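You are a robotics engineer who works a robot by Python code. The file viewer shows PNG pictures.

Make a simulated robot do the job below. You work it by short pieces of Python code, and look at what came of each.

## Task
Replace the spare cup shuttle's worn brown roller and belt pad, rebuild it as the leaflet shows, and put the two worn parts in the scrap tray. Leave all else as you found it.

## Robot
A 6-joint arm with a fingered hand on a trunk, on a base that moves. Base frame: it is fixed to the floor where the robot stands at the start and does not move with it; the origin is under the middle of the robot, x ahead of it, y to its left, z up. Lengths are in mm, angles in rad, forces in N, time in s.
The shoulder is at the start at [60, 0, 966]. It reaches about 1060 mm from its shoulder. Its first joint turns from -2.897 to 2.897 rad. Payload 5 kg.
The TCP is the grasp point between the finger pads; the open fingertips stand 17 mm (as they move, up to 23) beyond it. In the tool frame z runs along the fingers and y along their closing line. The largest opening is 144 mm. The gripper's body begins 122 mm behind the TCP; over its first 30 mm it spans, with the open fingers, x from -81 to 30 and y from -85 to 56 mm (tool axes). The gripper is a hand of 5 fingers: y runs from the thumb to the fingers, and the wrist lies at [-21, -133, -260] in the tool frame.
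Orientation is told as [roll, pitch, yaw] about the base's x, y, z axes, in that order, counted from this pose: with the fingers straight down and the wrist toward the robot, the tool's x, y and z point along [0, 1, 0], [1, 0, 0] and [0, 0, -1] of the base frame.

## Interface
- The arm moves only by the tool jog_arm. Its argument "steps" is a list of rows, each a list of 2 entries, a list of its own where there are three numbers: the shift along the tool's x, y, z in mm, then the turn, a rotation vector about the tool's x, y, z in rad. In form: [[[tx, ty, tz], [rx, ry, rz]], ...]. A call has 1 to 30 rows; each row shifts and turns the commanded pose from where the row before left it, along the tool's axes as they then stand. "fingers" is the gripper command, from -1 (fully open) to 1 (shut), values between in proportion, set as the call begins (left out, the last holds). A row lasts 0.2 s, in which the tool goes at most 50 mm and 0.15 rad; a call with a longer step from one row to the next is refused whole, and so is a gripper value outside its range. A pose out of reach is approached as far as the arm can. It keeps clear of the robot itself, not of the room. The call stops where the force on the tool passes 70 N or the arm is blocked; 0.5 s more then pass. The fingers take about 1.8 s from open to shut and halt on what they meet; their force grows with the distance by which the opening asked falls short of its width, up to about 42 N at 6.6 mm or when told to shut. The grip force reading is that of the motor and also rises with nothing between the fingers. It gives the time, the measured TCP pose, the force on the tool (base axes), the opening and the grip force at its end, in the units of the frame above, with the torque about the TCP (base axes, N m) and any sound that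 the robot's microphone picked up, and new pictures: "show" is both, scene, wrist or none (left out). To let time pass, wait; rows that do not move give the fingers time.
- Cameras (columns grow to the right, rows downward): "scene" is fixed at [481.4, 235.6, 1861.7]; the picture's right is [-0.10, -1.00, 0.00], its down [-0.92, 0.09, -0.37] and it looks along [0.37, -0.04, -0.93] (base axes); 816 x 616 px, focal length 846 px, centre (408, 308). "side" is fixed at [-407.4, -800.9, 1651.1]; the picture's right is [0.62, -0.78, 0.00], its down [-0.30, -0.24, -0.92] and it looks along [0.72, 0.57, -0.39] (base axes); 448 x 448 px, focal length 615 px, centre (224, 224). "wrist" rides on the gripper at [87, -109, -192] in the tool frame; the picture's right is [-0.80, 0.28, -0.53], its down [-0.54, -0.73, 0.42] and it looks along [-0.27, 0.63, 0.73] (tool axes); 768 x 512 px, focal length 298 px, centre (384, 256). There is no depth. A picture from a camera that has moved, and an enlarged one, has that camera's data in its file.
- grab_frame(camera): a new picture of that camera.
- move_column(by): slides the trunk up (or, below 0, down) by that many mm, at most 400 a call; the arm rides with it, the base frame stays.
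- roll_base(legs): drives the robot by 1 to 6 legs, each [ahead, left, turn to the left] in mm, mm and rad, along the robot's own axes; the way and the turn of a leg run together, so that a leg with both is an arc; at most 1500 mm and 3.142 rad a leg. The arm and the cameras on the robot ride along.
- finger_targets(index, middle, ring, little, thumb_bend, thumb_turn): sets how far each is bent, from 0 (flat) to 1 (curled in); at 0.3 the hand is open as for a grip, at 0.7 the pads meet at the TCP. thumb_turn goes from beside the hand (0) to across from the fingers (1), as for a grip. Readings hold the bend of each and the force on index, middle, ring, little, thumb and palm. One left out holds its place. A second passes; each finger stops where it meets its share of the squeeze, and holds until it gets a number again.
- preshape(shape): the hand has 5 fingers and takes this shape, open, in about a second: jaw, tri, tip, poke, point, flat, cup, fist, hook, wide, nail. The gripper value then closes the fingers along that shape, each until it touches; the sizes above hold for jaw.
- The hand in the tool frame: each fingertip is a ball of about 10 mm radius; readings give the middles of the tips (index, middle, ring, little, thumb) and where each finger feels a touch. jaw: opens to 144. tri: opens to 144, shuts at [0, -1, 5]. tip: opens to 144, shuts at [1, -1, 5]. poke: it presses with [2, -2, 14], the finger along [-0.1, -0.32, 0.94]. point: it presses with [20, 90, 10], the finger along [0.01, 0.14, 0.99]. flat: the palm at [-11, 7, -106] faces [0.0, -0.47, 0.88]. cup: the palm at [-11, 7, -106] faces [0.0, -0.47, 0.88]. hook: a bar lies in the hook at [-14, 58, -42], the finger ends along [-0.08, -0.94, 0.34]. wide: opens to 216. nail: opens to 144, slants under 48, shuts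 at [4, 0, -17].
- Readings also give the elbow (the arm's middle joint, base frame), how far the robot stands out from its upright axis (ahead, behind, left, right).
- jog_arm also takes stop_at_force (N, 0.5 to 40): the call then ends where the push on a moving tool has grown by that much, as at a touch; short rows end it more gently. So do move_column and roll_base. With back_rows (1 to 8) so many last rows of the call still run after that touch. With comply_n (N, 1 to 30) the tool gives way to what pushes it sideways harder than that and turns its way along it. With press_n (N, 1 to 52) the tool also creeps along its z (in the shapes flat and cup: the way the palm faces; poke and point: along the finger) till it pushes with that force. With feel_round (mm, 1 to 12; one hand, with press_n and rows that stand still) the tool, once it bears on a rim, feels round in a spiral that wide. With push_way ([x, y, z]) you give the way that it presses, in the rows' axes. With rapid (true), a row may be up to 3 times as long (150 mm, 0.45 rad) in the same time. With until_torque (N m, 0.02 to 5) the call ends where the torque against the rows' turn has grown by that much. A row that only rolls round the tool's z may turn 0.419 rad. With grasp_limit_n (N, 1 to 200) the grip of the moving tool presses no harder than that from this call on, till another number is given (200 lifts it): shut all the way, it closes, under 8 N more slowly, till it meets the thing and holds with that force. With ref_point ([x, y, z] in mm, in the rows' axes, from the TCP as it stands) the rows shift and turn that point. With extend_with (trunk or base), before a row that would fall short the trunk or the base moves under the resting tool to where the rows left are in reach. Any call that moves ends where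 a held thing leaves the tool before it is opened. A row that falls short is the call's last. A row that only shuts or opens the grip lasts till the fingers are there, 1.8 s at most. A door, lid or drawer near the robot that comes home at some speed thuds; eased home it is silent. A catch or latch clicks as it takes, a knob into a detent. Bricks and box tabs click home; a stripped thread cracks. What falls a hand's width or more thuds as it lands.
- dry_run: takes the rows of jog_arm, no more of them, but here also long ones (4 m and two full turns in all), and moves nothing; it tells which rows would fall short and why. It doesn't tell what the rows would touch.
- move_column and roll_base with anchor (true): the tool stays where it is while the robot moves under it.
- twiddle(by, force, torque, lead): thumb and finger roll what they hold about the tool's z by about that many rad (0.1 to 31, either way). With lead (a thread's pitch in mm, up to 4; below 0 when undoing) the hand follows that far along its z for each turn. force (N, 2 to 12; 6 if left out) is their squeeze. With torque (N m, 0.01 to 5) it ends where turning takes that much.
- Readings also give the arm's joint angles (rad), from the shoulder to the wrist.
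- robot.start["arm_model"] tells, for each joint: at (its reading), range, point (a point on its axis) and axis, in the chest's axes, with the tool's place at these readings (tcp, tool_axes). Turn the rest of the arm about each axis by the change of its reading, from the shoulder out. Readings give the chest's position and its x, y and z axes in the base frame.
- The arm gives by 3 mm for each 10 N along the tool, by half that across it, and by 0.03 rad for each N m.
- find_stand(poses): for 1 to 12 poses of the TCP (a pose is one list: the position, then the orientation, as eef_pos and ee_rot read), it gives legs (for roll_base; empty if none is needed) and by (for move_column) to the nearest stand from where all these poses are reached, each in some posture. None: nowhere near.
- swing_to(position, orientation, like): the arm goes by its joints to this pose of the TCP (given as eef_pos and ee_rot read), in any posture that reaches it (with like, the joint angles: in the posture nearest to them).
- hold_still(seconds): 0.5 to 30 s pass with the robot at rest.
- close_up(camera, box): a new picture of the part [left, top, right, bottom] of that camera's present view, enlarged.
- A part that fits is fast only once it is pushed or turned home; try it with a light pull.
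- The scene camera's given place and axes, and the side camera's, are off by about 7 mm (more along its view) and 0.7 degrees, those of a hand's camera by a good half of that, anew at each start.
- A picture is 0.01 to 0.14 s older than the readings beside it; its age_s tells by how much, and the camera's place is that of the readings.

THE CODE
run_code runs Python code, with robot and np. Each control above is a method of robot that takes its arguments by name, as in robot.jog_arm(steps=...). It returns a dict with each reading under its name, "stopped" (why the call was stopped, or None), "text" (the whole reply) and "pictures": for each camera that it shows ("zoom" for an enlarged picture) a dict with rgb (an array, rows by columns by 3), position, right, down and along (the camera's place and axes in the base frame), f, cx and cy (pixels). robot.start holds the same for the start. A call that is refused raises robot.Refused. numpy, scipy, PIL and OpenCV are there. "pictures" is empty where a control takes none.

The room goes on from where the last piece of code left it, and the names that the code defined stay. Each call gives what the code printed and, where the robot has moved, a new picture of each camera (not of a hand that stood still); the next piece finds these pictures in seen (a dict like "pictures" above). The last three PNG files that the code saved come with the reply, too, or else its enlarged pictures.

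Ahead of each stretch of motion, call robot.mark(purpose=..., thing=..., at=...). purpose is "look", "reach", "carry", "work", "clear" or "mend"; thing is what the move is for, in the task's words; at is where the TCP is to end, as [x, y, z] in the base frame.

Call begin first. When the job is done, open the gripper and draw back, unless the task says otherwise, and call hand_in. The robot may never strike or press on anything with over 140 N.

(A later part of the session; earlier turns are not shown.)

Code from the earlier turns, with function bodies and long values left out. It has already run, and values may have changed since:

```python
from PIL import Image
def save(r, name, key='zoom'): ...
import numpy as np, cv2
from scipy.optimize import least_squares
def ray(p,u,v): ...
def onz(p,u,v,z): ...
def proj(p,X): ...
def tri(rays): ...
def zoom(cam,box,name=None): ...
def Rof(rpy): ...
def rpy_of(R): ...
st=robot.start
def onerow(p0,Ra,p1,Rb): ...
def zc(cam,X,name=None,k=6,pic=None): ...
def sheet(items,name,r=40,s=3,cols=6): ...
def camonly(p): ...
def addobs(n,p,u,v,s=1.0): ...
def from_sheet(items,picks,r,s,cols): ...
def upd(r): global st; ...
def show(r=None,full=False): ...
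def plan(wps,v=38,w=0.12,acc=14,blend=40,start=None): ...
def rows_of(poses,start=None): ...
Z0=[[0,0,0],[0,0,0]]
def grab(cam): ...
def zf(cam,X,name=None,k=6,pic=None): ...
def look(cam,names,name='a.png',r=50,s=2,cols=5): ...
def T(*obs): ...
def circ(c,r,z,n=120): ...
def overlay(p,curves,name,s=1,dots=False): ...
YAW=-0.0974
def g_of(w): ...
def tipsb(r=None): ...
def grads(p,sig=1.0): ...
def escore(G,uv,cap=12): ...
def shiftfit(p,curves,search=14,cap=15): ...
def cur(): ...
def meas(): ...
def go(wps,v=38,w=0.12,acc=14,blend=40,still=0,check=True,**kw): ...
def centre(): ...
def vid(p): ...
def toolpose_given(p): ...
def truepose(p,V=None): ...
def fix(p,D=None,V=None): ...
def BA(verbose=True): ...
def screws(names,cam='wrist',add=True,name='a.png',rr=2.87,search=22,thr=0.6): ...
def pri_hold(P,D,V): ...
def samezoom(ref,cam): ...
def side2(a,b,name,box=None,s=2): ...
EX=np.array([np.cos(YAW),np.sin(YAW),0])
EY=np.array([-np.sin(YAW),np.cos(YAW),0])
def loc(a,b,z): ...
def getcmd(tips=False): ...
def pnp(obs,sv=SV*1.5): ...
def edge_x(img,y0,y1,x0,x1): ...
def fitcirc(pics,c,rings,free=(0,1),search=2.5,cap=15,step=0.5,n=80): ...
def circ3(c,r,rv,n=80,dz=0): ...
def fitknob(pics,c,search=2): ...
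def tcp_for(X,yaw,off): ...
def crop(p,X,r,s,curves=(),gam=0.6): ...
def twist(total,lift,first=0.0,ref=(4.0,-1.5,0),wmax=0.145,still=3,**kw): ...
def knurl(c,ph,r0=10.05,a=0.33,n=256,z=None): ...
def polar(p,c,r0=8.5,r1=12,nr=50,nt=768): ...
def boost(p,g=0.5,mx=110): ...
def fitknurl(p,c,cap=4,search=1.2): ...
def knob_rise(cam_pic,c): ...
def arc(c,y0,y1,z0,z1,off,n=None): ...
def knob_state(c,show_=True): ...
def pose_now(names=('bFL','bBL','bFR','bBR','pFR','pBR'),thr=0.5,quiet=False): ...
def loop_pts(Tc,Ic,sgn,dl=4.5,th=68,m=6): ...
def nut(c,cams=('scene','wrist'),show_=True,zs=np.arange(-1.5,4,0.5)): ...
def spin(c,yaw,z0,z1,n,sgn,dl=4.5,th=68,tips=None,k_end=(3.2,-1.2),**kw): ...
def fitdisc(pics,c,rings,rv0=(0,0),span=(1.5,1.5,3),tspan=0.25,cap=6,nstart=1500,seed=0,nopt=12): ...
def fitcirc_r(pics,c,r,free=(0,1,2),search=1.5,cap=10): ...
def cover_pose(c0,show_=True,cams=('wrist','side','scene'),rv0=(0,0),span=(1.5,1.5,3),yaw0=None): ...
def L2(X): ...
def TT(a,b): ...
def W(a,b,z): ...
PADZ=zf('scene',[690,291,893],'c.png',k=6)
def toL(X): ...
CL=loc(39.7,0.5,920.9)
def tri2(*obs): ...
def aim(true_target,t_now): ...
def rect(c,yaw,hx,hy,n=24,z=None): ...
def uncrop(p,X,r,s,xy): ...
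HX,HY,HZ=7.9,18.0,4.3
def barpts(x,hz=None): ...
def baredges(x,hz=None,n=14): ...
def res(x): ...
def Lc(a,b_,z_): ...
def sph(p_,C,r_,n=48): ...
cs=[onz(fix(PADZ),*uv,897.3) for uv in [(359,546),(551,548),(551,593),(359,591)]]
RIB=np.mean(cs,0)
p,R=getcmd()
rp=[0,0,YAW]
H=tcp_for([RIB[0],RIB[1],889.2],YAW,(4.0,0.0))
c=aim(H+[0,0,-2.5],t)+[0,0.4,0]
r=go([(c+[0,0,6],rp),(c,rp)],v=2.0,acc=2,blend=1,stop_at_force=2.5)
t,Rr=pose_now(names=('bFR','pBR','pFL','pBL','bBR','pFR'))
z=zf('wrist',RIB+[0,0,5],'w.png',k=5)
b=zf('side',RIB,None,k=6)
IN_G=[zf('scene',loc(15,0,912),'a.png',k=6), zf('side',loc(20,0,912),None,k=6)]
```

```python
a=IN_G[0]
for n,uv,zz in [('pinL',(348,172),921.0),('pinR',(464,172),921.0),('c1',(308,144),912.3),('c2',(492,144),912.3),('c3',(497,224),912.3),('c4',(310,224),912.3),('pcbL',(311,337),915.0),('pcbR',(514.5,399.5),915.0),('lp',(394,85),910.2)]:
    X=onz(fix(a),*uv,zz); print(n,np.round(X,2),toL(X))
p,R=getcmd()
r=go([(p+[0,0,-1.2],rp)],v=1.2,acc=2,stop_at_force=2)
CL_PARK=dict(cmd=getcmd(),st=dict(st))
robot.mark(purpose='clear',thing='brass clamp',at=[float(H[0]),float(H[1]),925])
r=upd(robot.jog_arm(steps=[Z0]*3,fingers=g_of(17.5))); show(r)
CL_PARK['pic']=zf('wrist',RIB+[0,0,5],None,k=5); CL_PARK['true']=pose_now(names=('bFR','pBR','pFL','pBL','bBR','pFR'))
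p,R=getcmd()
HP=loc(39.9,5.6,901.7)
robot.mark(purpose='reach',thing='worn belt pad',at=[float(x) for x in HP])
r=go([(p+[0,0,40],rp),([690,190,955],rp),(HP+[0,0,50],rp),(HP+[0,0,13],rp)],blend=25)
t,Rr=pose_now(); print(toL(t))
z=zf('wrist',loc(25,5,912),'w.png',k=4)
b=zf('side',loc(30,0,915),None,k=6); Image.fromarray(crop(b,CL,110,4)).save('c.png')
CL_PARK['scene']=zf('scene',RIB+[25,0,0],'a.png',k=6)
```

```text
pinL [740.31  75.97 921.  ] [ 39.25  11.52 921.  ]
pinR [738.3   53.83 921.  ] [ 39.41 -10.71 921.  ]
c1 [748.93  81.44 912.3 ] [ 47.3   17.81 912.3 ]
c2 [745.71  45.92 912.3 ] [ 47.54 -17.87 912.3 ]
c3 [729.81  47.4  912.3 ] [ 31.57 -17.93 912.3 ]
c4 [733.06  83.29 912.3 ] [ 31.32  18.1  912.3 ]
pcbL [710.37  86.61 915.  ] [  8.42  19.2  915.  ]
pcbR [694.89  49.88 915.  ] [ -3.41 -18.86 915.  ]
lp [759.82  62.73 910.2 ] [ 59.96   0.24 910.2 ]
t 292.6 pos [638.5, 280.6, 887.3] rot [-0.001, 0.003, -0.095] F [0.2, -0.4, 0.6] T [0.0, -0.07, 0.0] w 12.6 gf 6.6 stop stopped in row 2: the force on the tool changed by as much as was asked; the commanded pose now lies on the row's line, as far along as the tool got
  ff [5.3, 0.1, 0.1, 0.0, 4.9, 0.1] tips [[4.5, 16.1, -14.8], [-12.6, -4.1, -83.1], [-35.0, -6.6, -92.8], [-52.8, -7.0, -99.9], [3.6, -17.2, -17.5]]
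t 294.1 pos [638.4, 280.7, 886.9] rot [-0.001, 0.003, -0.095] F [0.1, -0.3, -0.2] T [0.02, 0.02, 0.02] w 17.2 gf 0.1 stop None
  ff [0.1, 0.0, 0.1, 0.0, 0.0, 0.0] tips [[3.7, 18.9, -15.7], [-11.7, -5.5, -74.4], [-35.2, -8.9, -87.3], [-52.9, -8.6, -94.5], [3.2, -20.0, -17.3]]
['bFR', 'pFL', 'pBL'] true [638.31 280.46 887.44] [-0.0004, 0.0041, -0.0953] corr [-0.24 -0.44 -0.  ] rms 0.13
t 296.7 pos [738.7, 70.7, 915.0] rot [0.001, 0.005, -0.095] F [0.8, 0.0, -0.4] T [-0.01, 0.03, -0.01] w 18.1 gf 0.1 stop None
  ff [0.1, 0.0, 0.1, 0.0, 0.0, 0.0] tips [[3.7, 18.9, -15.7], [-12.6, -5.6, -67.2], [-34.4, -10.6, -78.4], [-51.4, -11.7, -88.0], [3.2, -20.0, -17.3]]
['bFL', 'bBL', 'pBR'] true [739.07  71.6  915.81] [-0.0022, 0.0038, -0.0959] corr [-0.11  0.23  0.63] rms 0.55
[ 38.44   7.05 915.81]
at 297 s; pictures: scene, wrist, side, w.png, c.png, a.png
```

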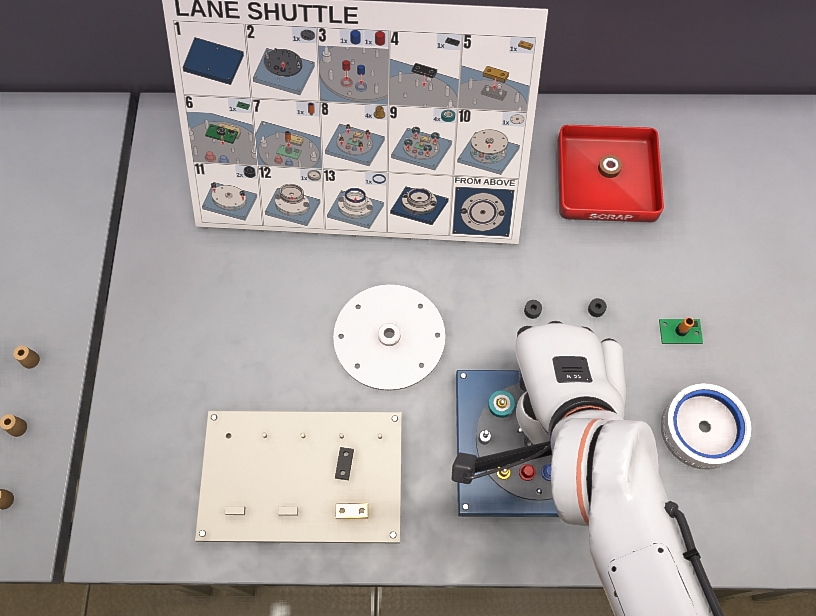

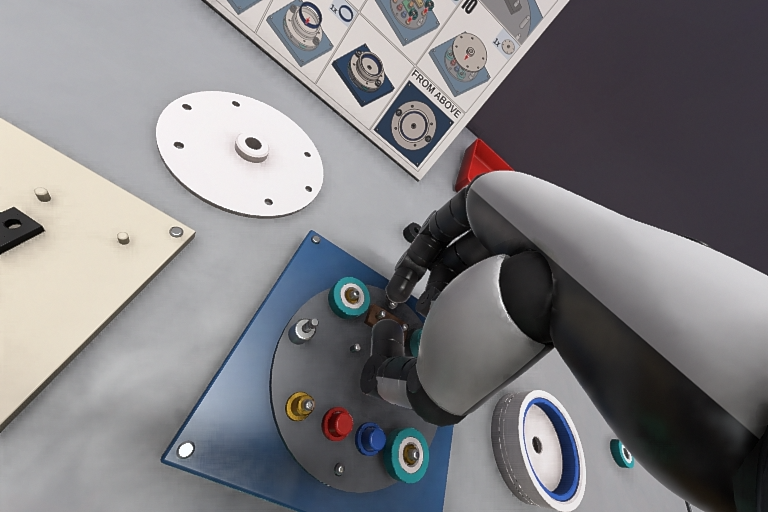

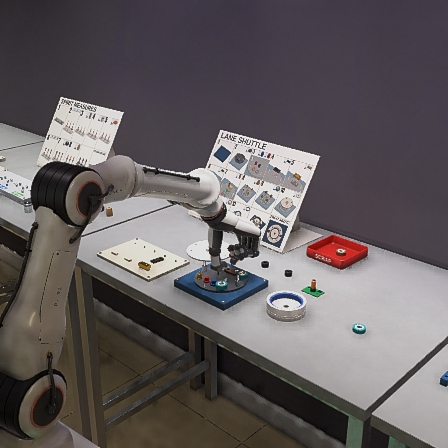

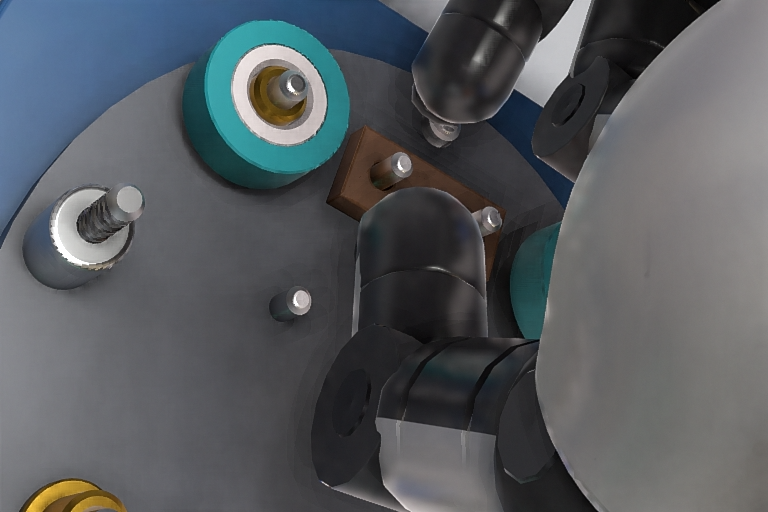

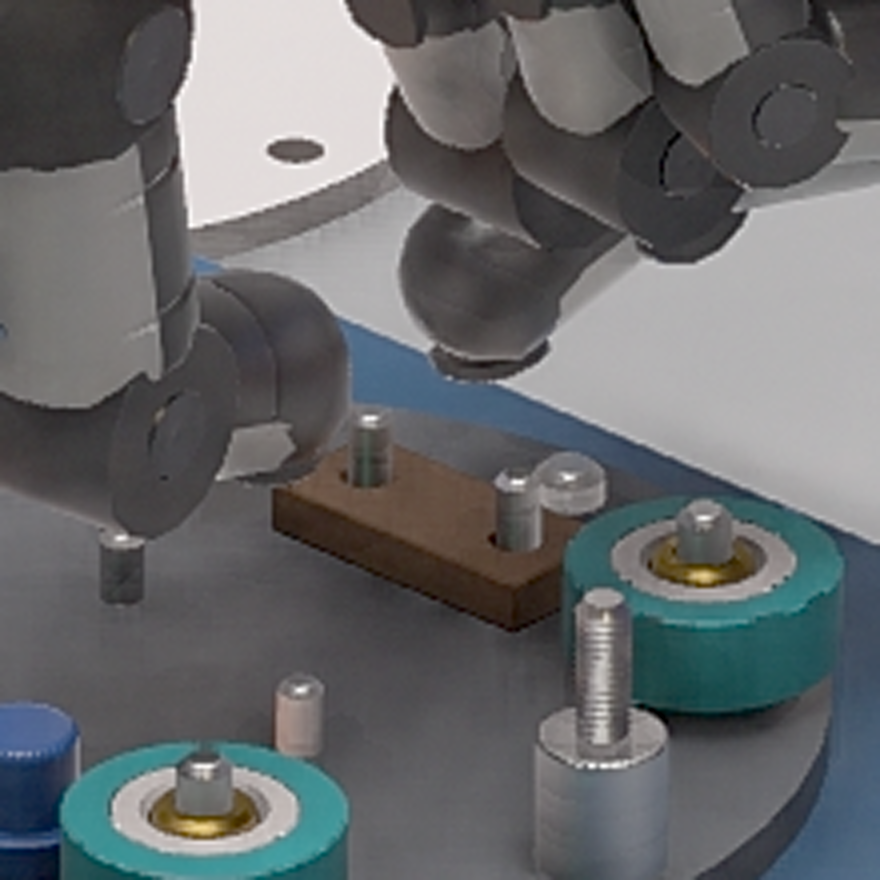

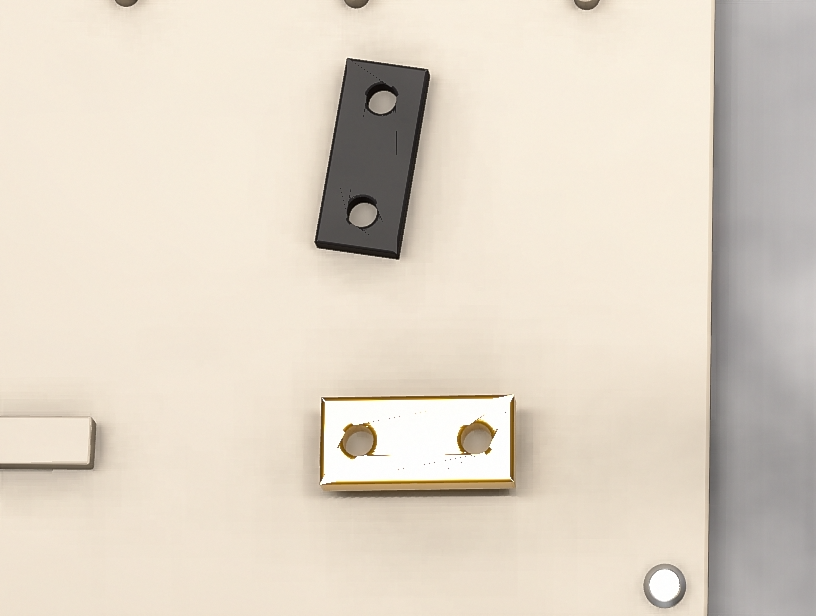

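```python
for zt in (-16,-17.5,-19):
    zz=t[2]-zt
    A=onz(fix(z),351,402,zz); B=onz(fix(b),*uncrop(b,CL,110,4,(175,437)),zz)
    print(zt,'left face',np.round(Rr.T@(A-t),1),toL(A),'right face',np.round(Rr.T@(B-t),1),toL(B))
for uv in [(360,240),(357,290),(354,330),(485,260),(487,330)]:
    A=onz(fix(z),*uv,t[2]+17.3); print(uv,np.round(Rr.T@(A-t),1),toL(A))
for n,uw,us in [('pinL',(403,162),(348,172)),('pinR',(491,219),(464,172)),('pcbL',(302,299),(311,337)),('BL',(295,82),(206,167))]:
    X,e=tri2((z,uw),(IN_G[0],us)); print(n,np.round(X,2),toL(X),np.round(e,2))
```

```text
-16 left face [  4.6 -47.8 -15.8] [ -9.32  11.63 931.81] right face [  0.2 -33.8 -15.9] [  4.65   7.22 931.81]
-17.5 left face [  5.3 -48.4 -17.3] [ -9.85  12.34 933.31] right face [ -1.9 -36.  -17.4] [  2.52   5.17 933.31]
-19 left face [  6.  -48.9 -18.8] [-10.38  13.05 934.81] right face [ -3.9 -38.1 -18.8] [  0.39   3.12 934.81]
(360, 240) [ 12.9 -23.6 -17.2] [ 14.92  19.93 933.11]
(357, 290) [ 10.4 -31.6 -17.2] [  6.91  17.48 933.11]
(354, 330) [  8.7 -37.8 -17.2] [  0.7   15.7  933.11]
(485, 260) [-11.4 -14.7 -17.2] [ 23.81  -4.33 933.11]
(487, 330) [-15.4 -26.2 -17.2] [ 12.35  -8.35 933.11]
pinL [740.36  76.02 921.05] [ 39.29  11.58 921.05] [0.07 0.07]
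pinR [738.68  53.48 919.37] [ 39.81 -11.02 919.37] [0.07 0.07]
pcbL [710.12  86.74 915.9 ] [  8.15  19.3  915.9 ] [0.04 0.04]
BL [742.27 103.76 926.53] [ 38.5   39.37 926.53] [0.05 0.05]
at 297 s; pictures: none, as the robot has not moved
```

```python
c=aim(loc(39.6,6.0,900.0),t)
r=go([(c+[0,0,10],rp),(c,rp)],v=2.5,acc=2.5,blend=1,stop_at_force=2.5); print(r.get('touch'),getcmd()[0])
t,Rr=pose_now(); print(toL(t))
z=zf('wrist',loc(30,5,912),'w.png',k=5)
b=zf('side',loc(30,0,915),None,k=6); Image.fromarray(crop(b,CL,110,4)).save('c.png')
```

```text
t 299.0 pos [741.3, 68.7, 902.1] rot [0.001, 0.001, -0.095] F [-0.7, 0.8, 1.3] T [-0.06, 0.01, 0.05] w 17.9 gf 0.1 stop stopped in row 8: the force on the tool changed by as much as was asked; the commanded pose now lies on the row's line, as far along as the tool got
  ff [2.5, 0.0, 0.0, 0.0, 0.0, 0.0] tips [[3.7, 18.9, -15.7], [-12.6, -5.6, -67.2], [-34.4, -10.6, -78.4], [-51.4, -11.7, -88.0], [3.2, -20.0, -17.3]]
[[-2.0, 19.0, -7.6], None, None, None, None] [741.55  68.85 901.  ]
['bFL', 'bBL', 'pBR'] true [741.3   69.57 903.08] [-0.0034, 0.0006, -0.0953] corr [0.63 1.1  0.9 ] rms 0.49
[ 40.86   5.25 903.08]
at 299 s; pictures: scene, wrist, side, w.png, c.png
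```

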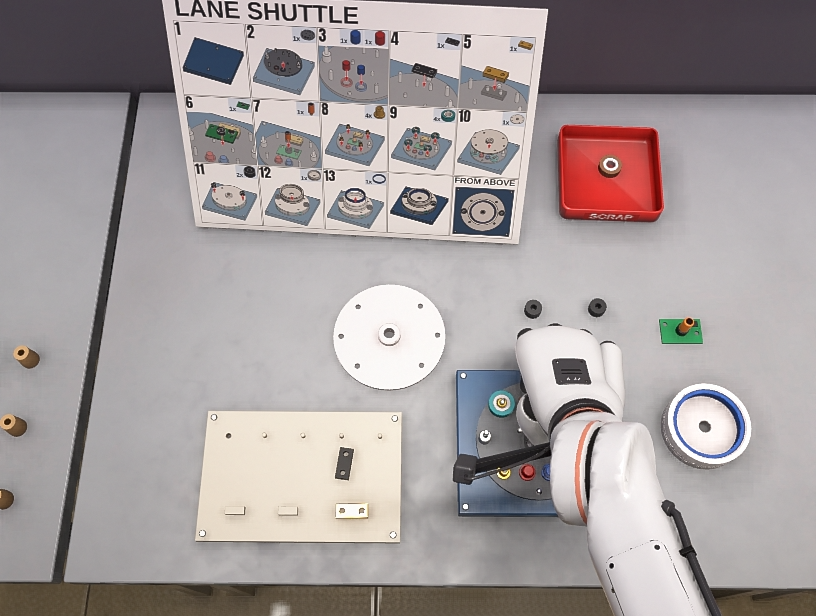

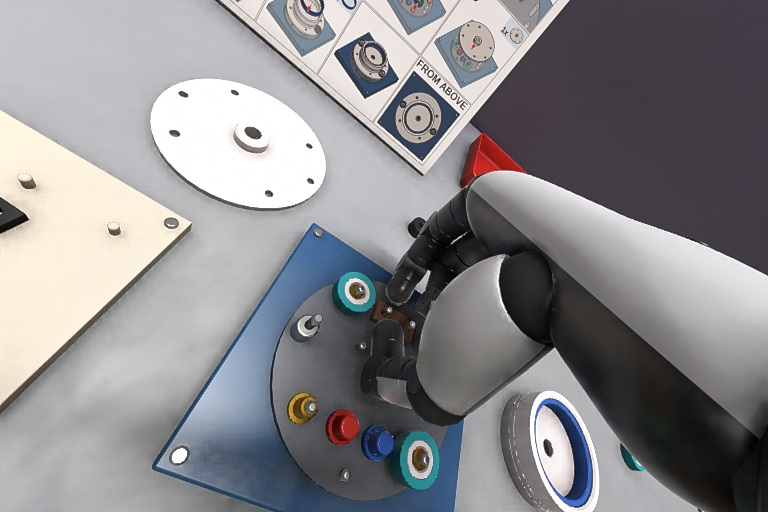

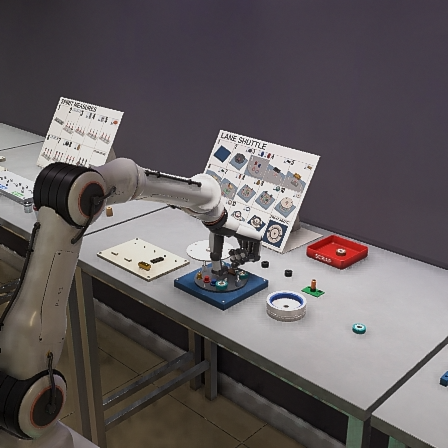

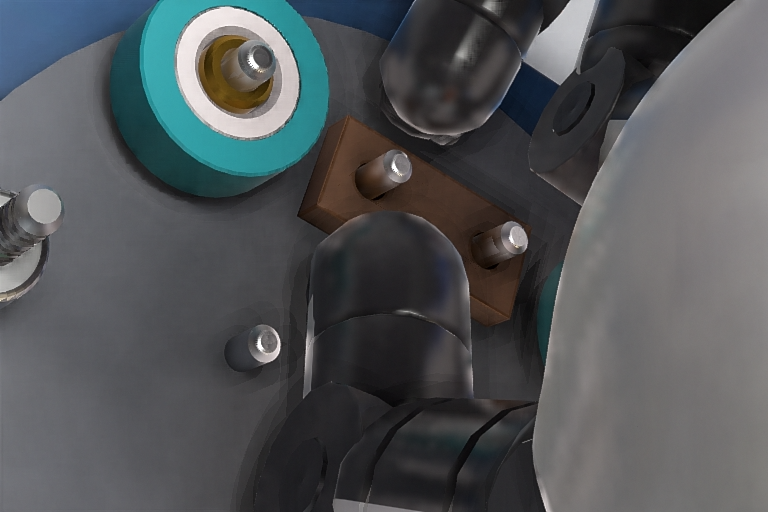

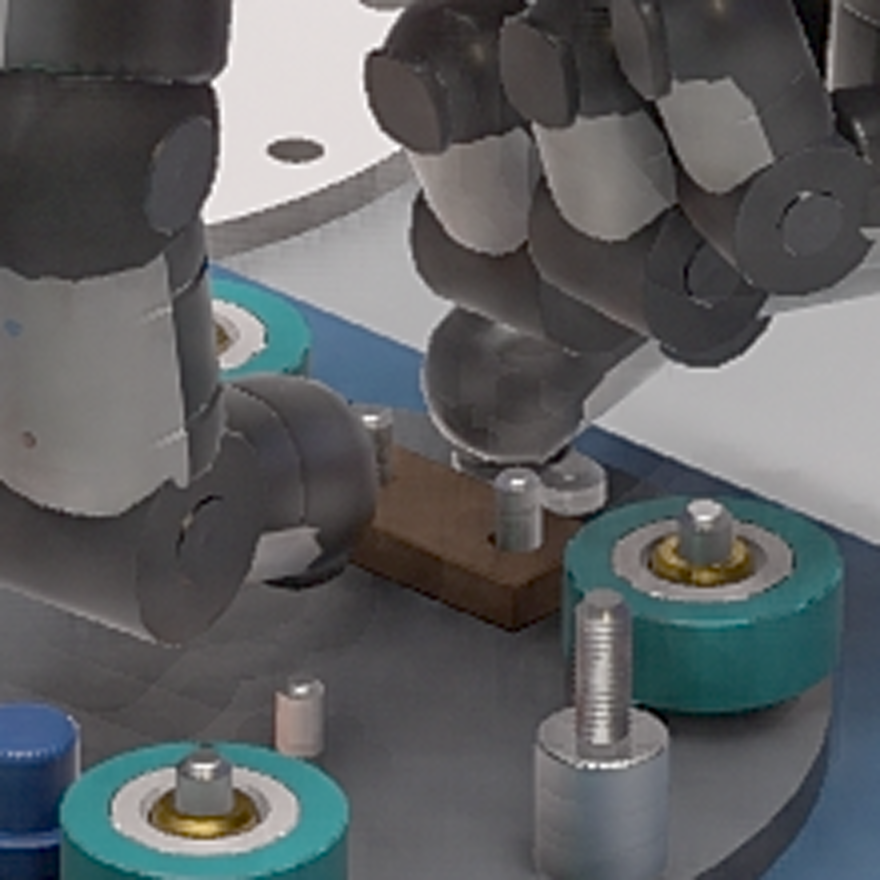

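```python
p,R=getcmd()
q=p+EY*1.7-EX*1.2
r=go([(q+[0,0,0.8],rp)],v=2.5,acc=3)
r=go([(q+[0,0,-3],rp)],v=1.5,acc=2,stop_at_force=2.5); print(r.get('touch'),getcmd()[0])
t,Rr=pose_now(); print(toL(t))
z=zf('wrist',loc(30,5,912),'w.png',k=5)
b=zf('side',loc(30,0,915),None,k=6); Image.fromarray(crop(b,CL,110,4)).save('c.png')
```

```text
t 299.9 pos [740.6, 69.5, 903.3] rot [-0.001, 0.001, -0.095] F [-0.2, -0.4, 2.8] T [-0.01, -0.05, -0.01] w 17.3 gf 0.1 stop None
  ff [1.9, 0.0, 0.0, 0.0, 0.1, 0.0] tips [[3.5, 19.3, -14.8], [-12.6, -5.6, -67.2], [-34.4, -10.6, -78.4], [-51.4, -11.7, -88.0], [3.2, -20.0, -17.3]]
t 301.1 pos [740.6, 71.3, 902.2] rot [0.001, 0.001, -0.095] F [0.5, 1.0, 1.4] T [-0.03, 0.01, 0.01] w 19.0 gf 0.1 stop stopped in row 3: the force on the tool changed by as much as was asked; the commanded pose now lies on the row's line, as far along as the tool got
  ff [2.4, 0.0, 0.0, 0.1, 0.0, 0.0] tips [[4.1, 19.7, -16.0], [-12.6, -5.6, -67.2], [-34.4, -10.6, -78.4], [-51.4, -11.7, -88.0], [3.2, -20.0, -17.3]]
[[-2.6, 18.7, -7.8], None, None, None, None] [740.5  70.8 902. ]
['bFL', 'bBL', 'pBR'] true [740.95  70.47 903.14] [-0.0042, 0.0008, -0.0951] corr [-0.8  -0.85  1.45] rms 0.7
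[ 40.42   6.11 903.14]
at 301 s; pictures: scene, wrist, side, w.png, c.png
```

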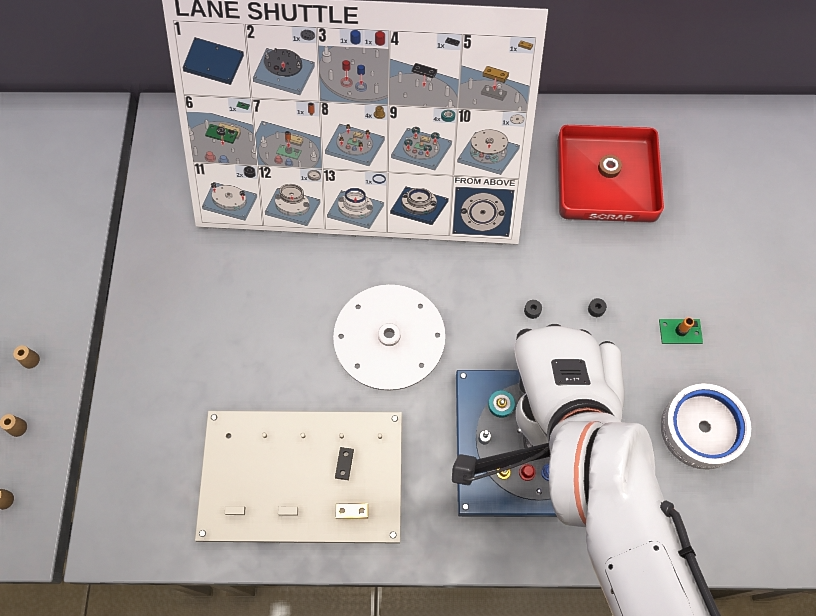

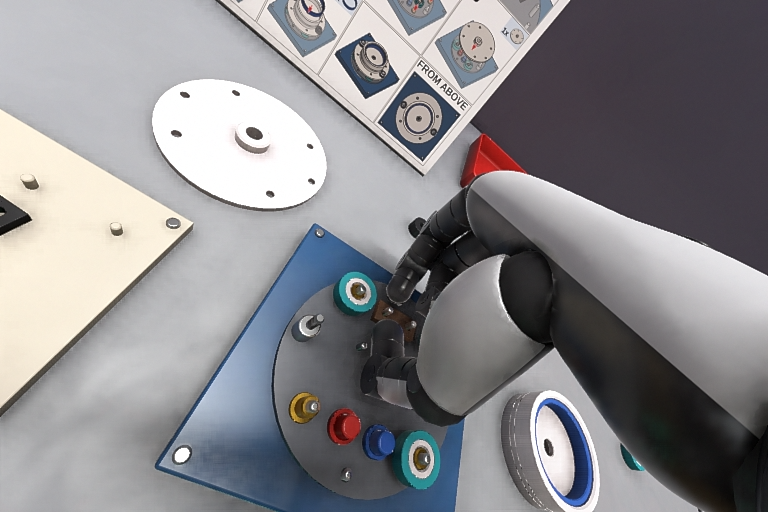

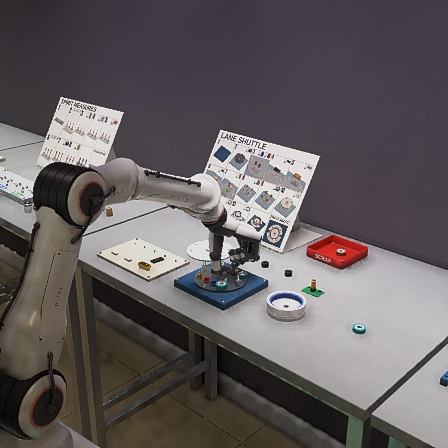

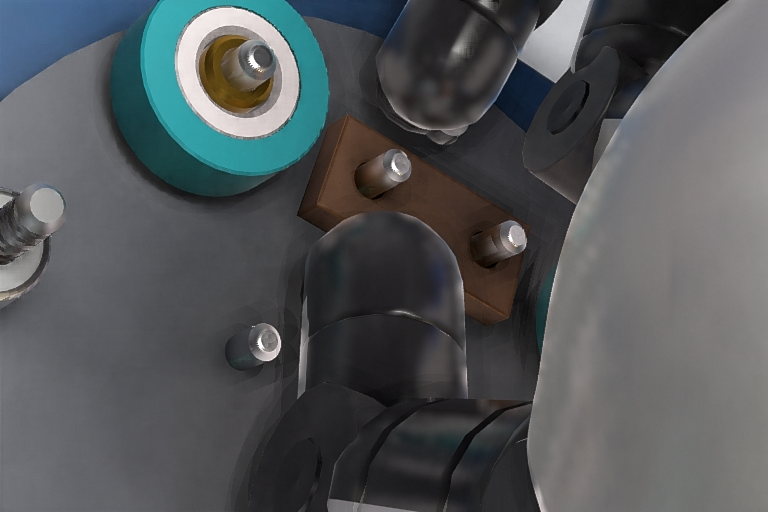

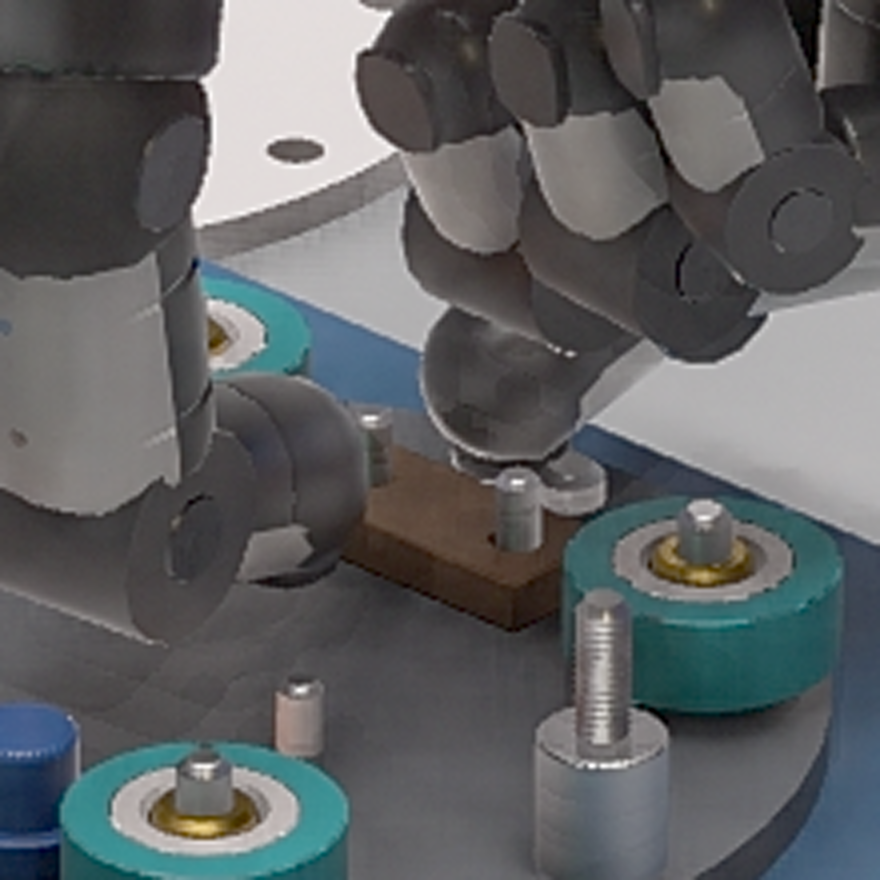

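```python
p,R=getcmd()
q=p+EY*0.7-EX*0.9
r=upd(robot.jog_arm(steps=[onerow(p,R,p+[0,0,2.0],R),onerow(p+[0,0,2.0],R,q+[0,0,2.0],R),Z0],fingers=g_of(12))); show(r)
t,Rr=pose_now(); print(toL(t))
r=go([(q+[0,0,-3.5],rp)],v=1.5,acc=2,stop_at_force=2.5); print(r.get('touch'),getcmd()[0])
t,Rr=pose_now(); print(toL(t))
z=zf('wrist',loc(30,5,912),'w.png',k=5)
b=zf('side',loc(30,0,915),None,k=6); Image.fromarray(crop(b,CL,110,4)).save('c.png')
```

```text
t 302.2 pos [739.4, 70.8, 904.3] rot [0.001, 0.003, -0.095] F [-0.1, -0.9, 0.1] T [-0.01, 0.0, -0.02] w 12.0 gf 4.4 stop None
  ff [3.7, 0.0, 0.1, 0.1, 3.2, 0.0] tips [[4.4, 15.9, -16.4], [-11.8, -6.1, -77.8], [-34.2, -10.3, -88.2], [-50.9, -10.1, -96.3], [4.4, -16.3, -18.1]]
['bFL', 'bBL', 'pBR'] true [739.83  71.43 904.84] [-0.0032, 0.0008, -0.0961] corr [-0.4  -0.77  0.39] rms 0.55
[ 39.21   6.96 904.84]
t 303.6 pos [740.2, 72.3, 900.8] rot [0.001, 0.003, -0.095] F [-0.2, 1.2, 1.4] T [0.01, -0.02, 0.02] w 11.3 gf 1.2 stop stopped in row 4: the force on the tool changed by as much as was asked; the commanded pose now lies on the row's line, as far along as the tool got
  ff [1.9, 0.0, 0.0, 0.0, 0.3, 0.1] tips [[3.9, 16.0, -15.6], [-12.1, -5.1, -70.9], [-35.5, -8.2, -81.7], [-51.2, -11.3, -91.7], [4.4, -16.3, -18.1]]
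[[0.3, 14.7, -7.7], None, None, None, None] [739.65  71.45 901.  ]
['bFL', 'bBL', 'pBR'] true [740.19  71.94 901.94] [-0.003, 0.0015, -0.0952] corr [-1.15 -0.15  0.19] rms 0.93
[ 39.52   7.5  901.94]
at 304 s; pictures: scene, wrist, side, w.png, c.png
```

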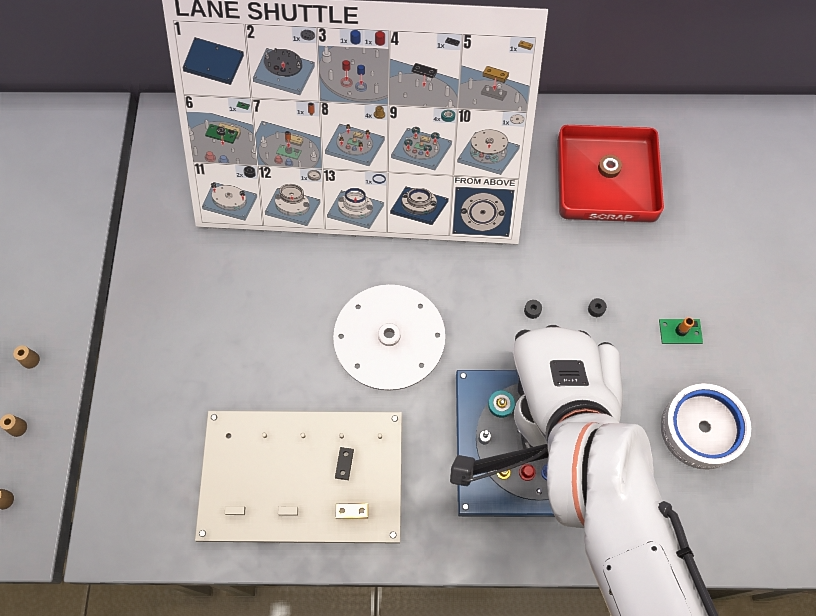

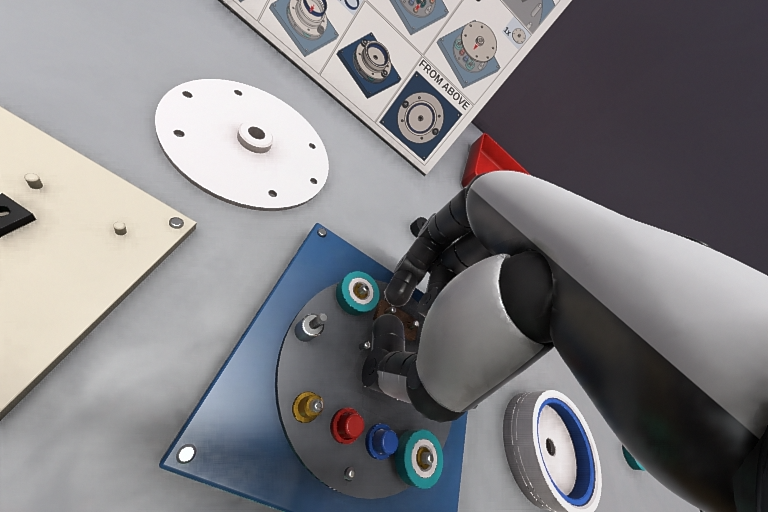

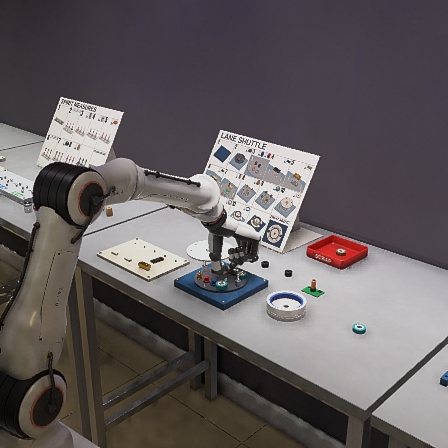

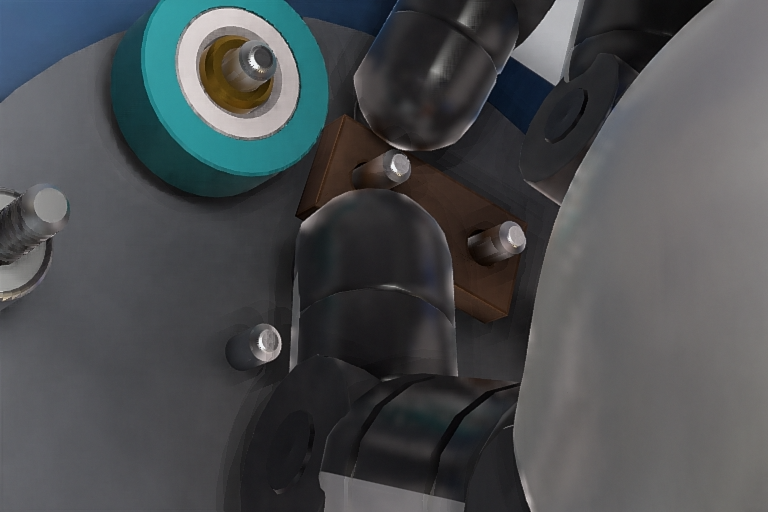

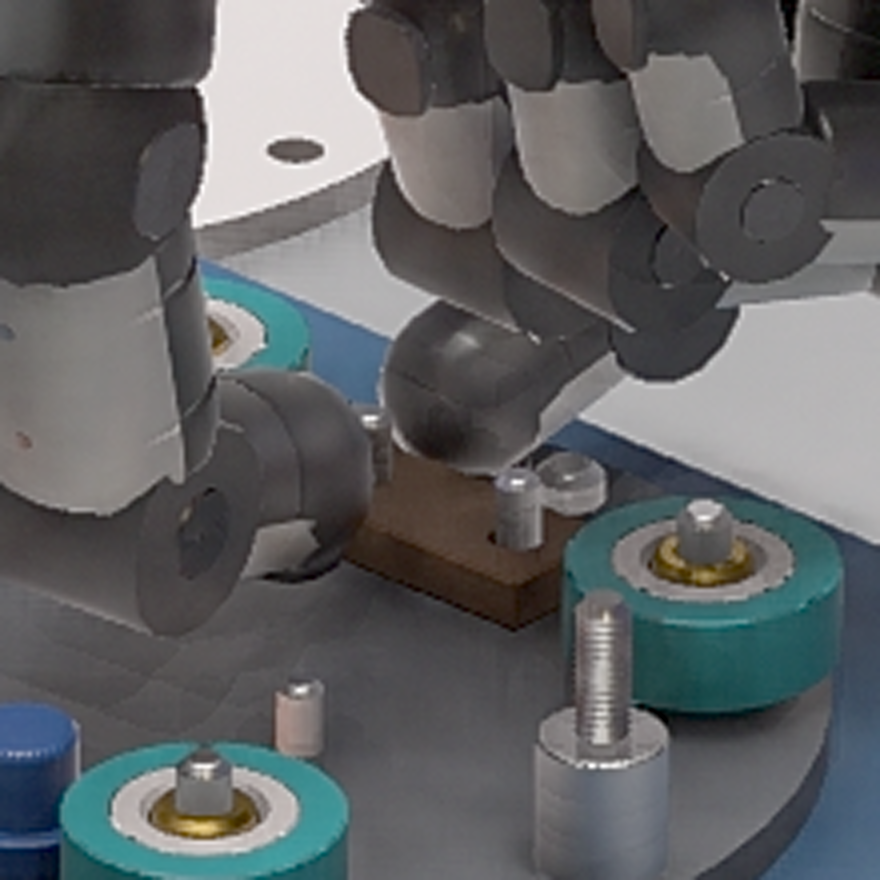

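```python
r=upd(robot.jog_arm(steps=[Z0]*6,fingers=1.0,grasp_limit_n=5,press_n=2)); show(r); print(r.get('touch'))
t,Rr=pose_now(); print(toL(t)); print('pad top centre in tool',Rr.T@(loc(39.4,0.0,912.3)-t))
z=zf('wrist',loc(39,3,912),'w.png',k=6)
```

```text
t 305.4 pos [740.5, 72.1, 901.2] rot [-0.001, 0.003, -0.095] F [0.9, 1.8, 1.5] T [-0.01, -0.02, 0.02] w 10.2 gf 5.2 stop None
  ff [5.6, 0.0, 0.0, 0.0, 3.1, 0.0] tips [[3.7, 14.8, -16.7], [-11.3, -4.2, -80.1], [-34.9, -7.4, -89.4], [-52.4, -8.7, -98.2], [3.0, -16.6, -17.3]]
[[-0.6, 11.5, -7.7], None, None, None, [-0.9, -8.6, -8.3]]
['bFL', 'bBL', 'pBR'] true [740.47  71.74 902.37] [-0.0039, 0.0012, -0.095] corr [-1.07 -0.07  0.18] rms 0.77
[ 39.82   7.33 902.37]
pad top centre in tool [-7.37 -0.45 -9.9 ]
at 305 s; pictures: scene, wrist, side, w.png
```

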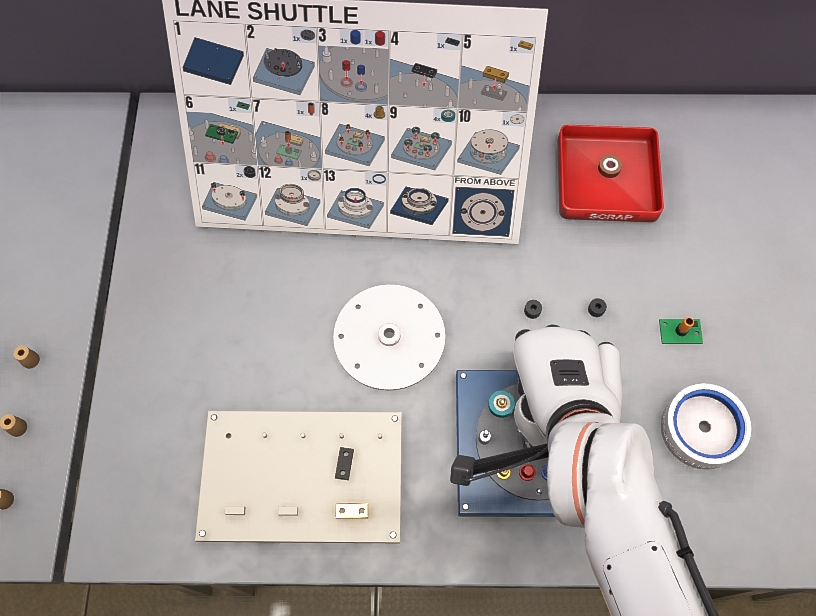

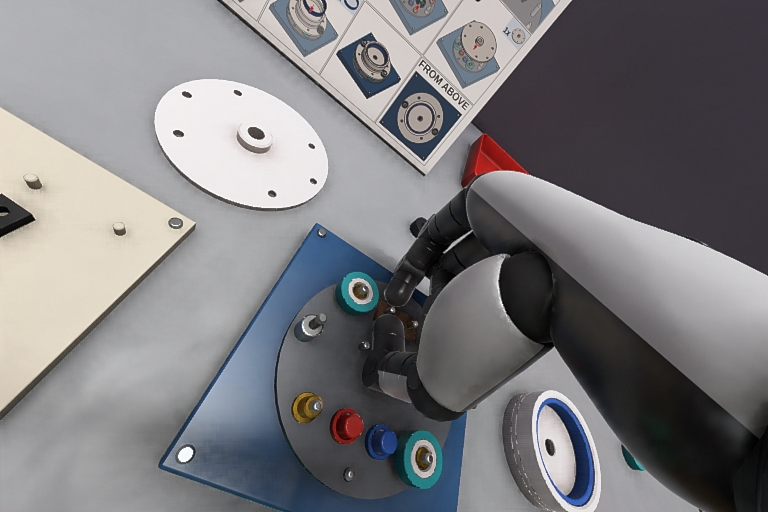

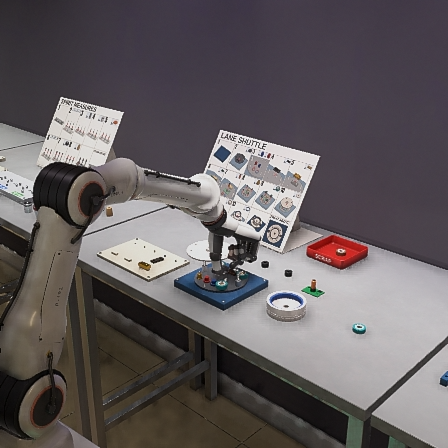

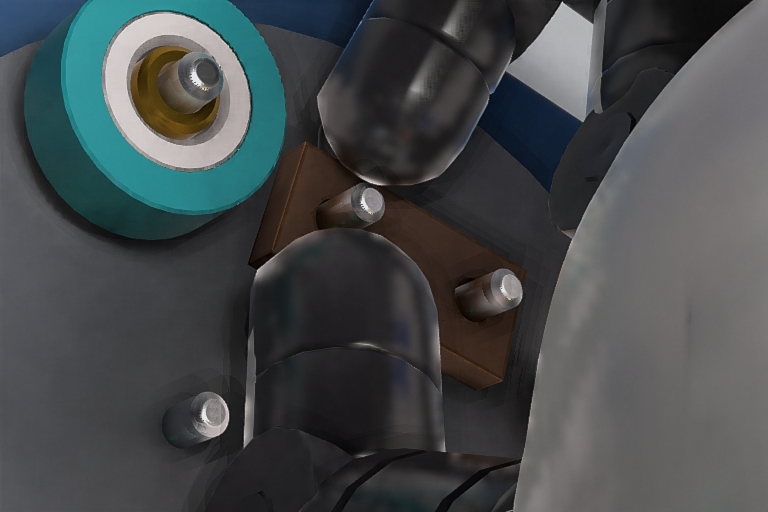

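```python
robot.mark(purpose='carry',thing='worn belt pad',at=[1050,-60,925])
p,R=getcmd(); print(p)
r=go([(p+[0,0,5.5],rp)],v=1.5,acc=1.5,stop_at_force=5); print(r.get('touch'))
t,Rr=pose_now(); print(toL(t))
z=zf('wrist',loc(39,3,915),'w.png',k=6)
b=zf('side',loc(30,0,915),None,k=6); Image.fromarray(crop(b,CL,90,5)).save('c.png')
```

```text
[739.75  71.   901.  ]
t 306.9 pos [739.4, 71.0, 906.2] rot [0.001, 0.003, -0.095] F [-0.1, -0.4, -1.7] T [0.0, -0.01, -0.01] w 9.8 gf 5.1 stop None
  ff [4.3, 0.0, 0.0, 0.1, 3.7, 0.0] tips [[4.3, 15.3, -15.6], [-11.7, -3.6, -81.9], [-35.8, -6.4, -90.8], [-52.4, -8.7, -98.2], [3.0, -16.6, -17.3]]
[[-1.0, 8.9, -8.7], None, None, None, [-2.2, -6.2, -6.5]]
['bFL', 'bBL', 'pBR'] true [739.96  71.1  906.7 ] [0.0008, 0.0034, -0.0965] corr [-1.01 -0.23 -0.04] rms 0.25
[ 39.38   6.64 906.7 ]
at 307 s; pictures: scene, wrist, side, w.png, c.png
```

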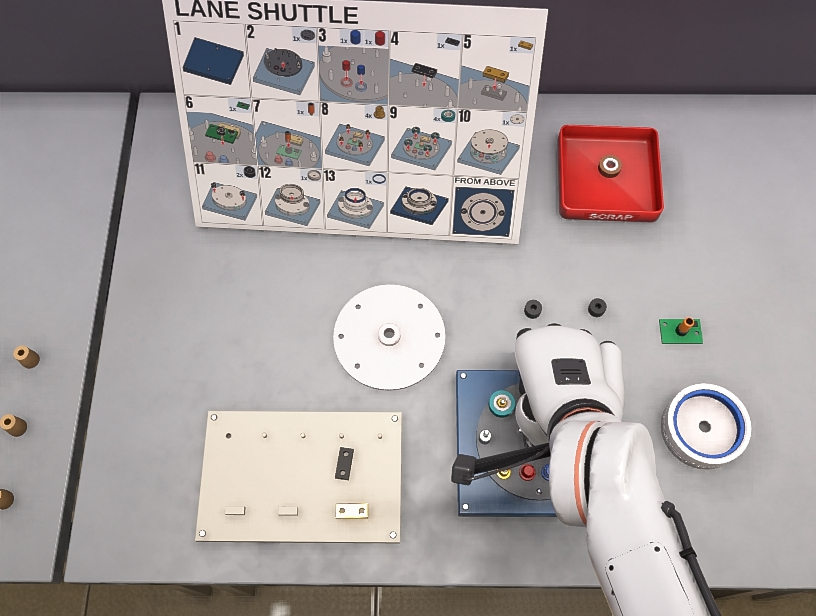

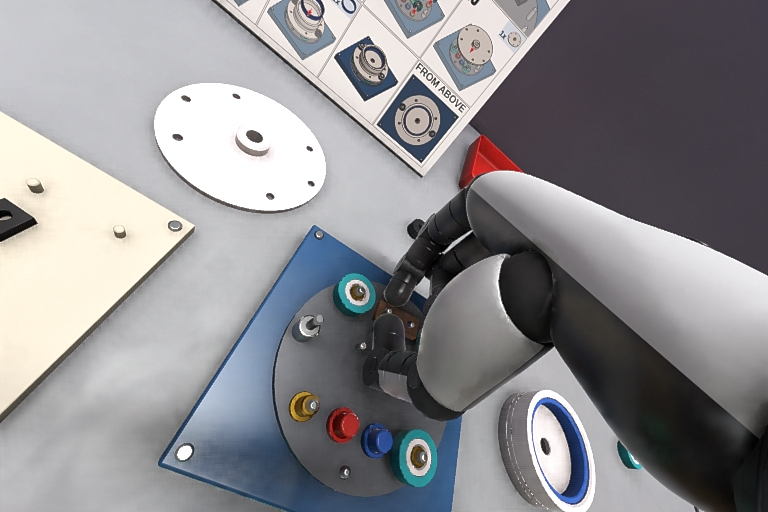

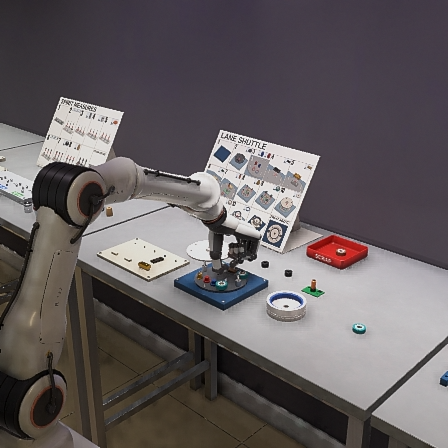

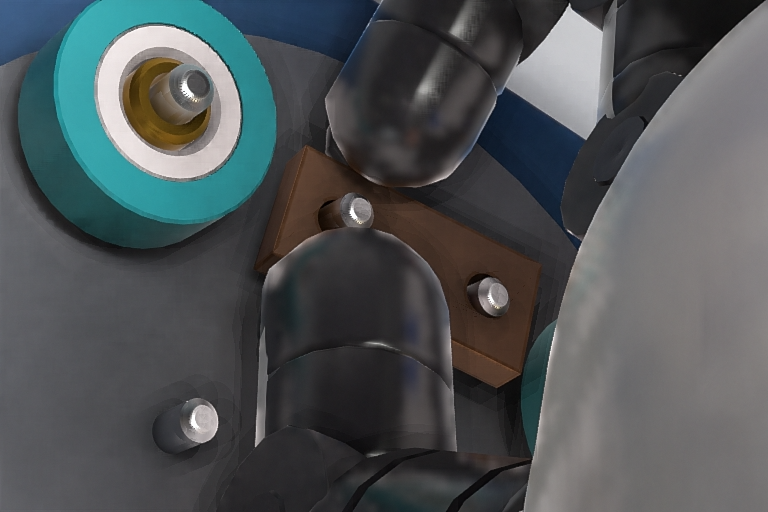

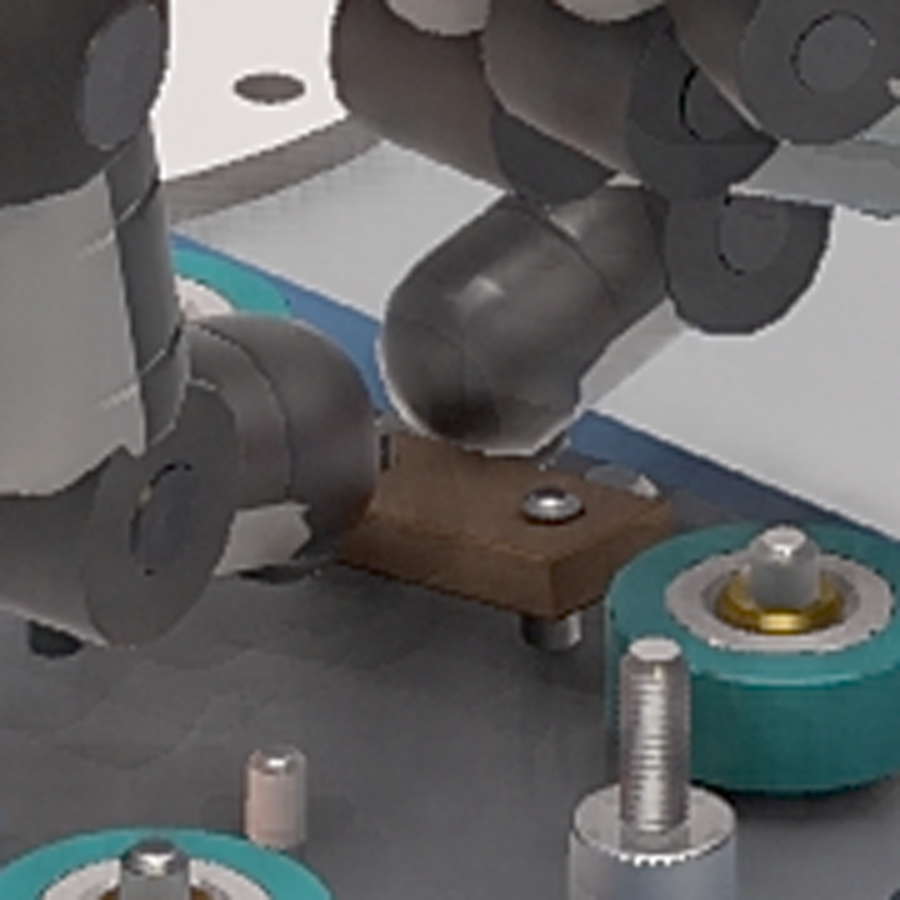

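```python
def fitbar(obs,x0,hz):
    def res(x):
        P=barpts(x); return np.concatenate([(proj(fix(p_),P(q[0]*HX,q[1]*HY if abs(q[1])==1 else q[1],q[2]*hz))-np.array(uv))*(1 if p_['cam']=='side' else 0.35) for p_,uv,q in obs])
    s_=least_squares(res,np.array(x0,float),loss='soft_l1'); return s_.x,np.round(s_.fun,1)
U=lambda xy: uncrop(b,CL,90,5,xy)
obs=[(b,U((550,568)),(-1,-1,1)),(b,U((550,617)),(-1,-1,-1)),(b,U((668,505)),(1,-1,1)),
     (z,(306,147),(1,1,1)),(z,(542,263),(1,-1,1)),(z,(522,374),(-1,-1,1)),(z,(499,387),(-1,-1,-1)),(z,(256,270),(-1,1,-1)),(z,(488,296),(0,-10.9,1))]
XB,e=fitbar(obs,[39.4,0,915,-0.15,0,0],2.5); print(XB,e)
overlay(boost(z,0.7,200),baredges(XB,2.5),'o.png',dots=True)
Image.fromarray(crop(b,CL,90,5,baredges(XB,2.5))).save('c.png')
```

```text
[ 39.06  -0.07 915.06  -0.08   0.01   0.05] [ 0.2 -0.7  0.7  0.1 -0.2 -0.2  0.1  0.1 -0.2  0.6 -0.3  0.4  0.3 -0.4  0.2 -0.2 -0.9  0.1]
at 307 s; pictures: o.png, c.png
```

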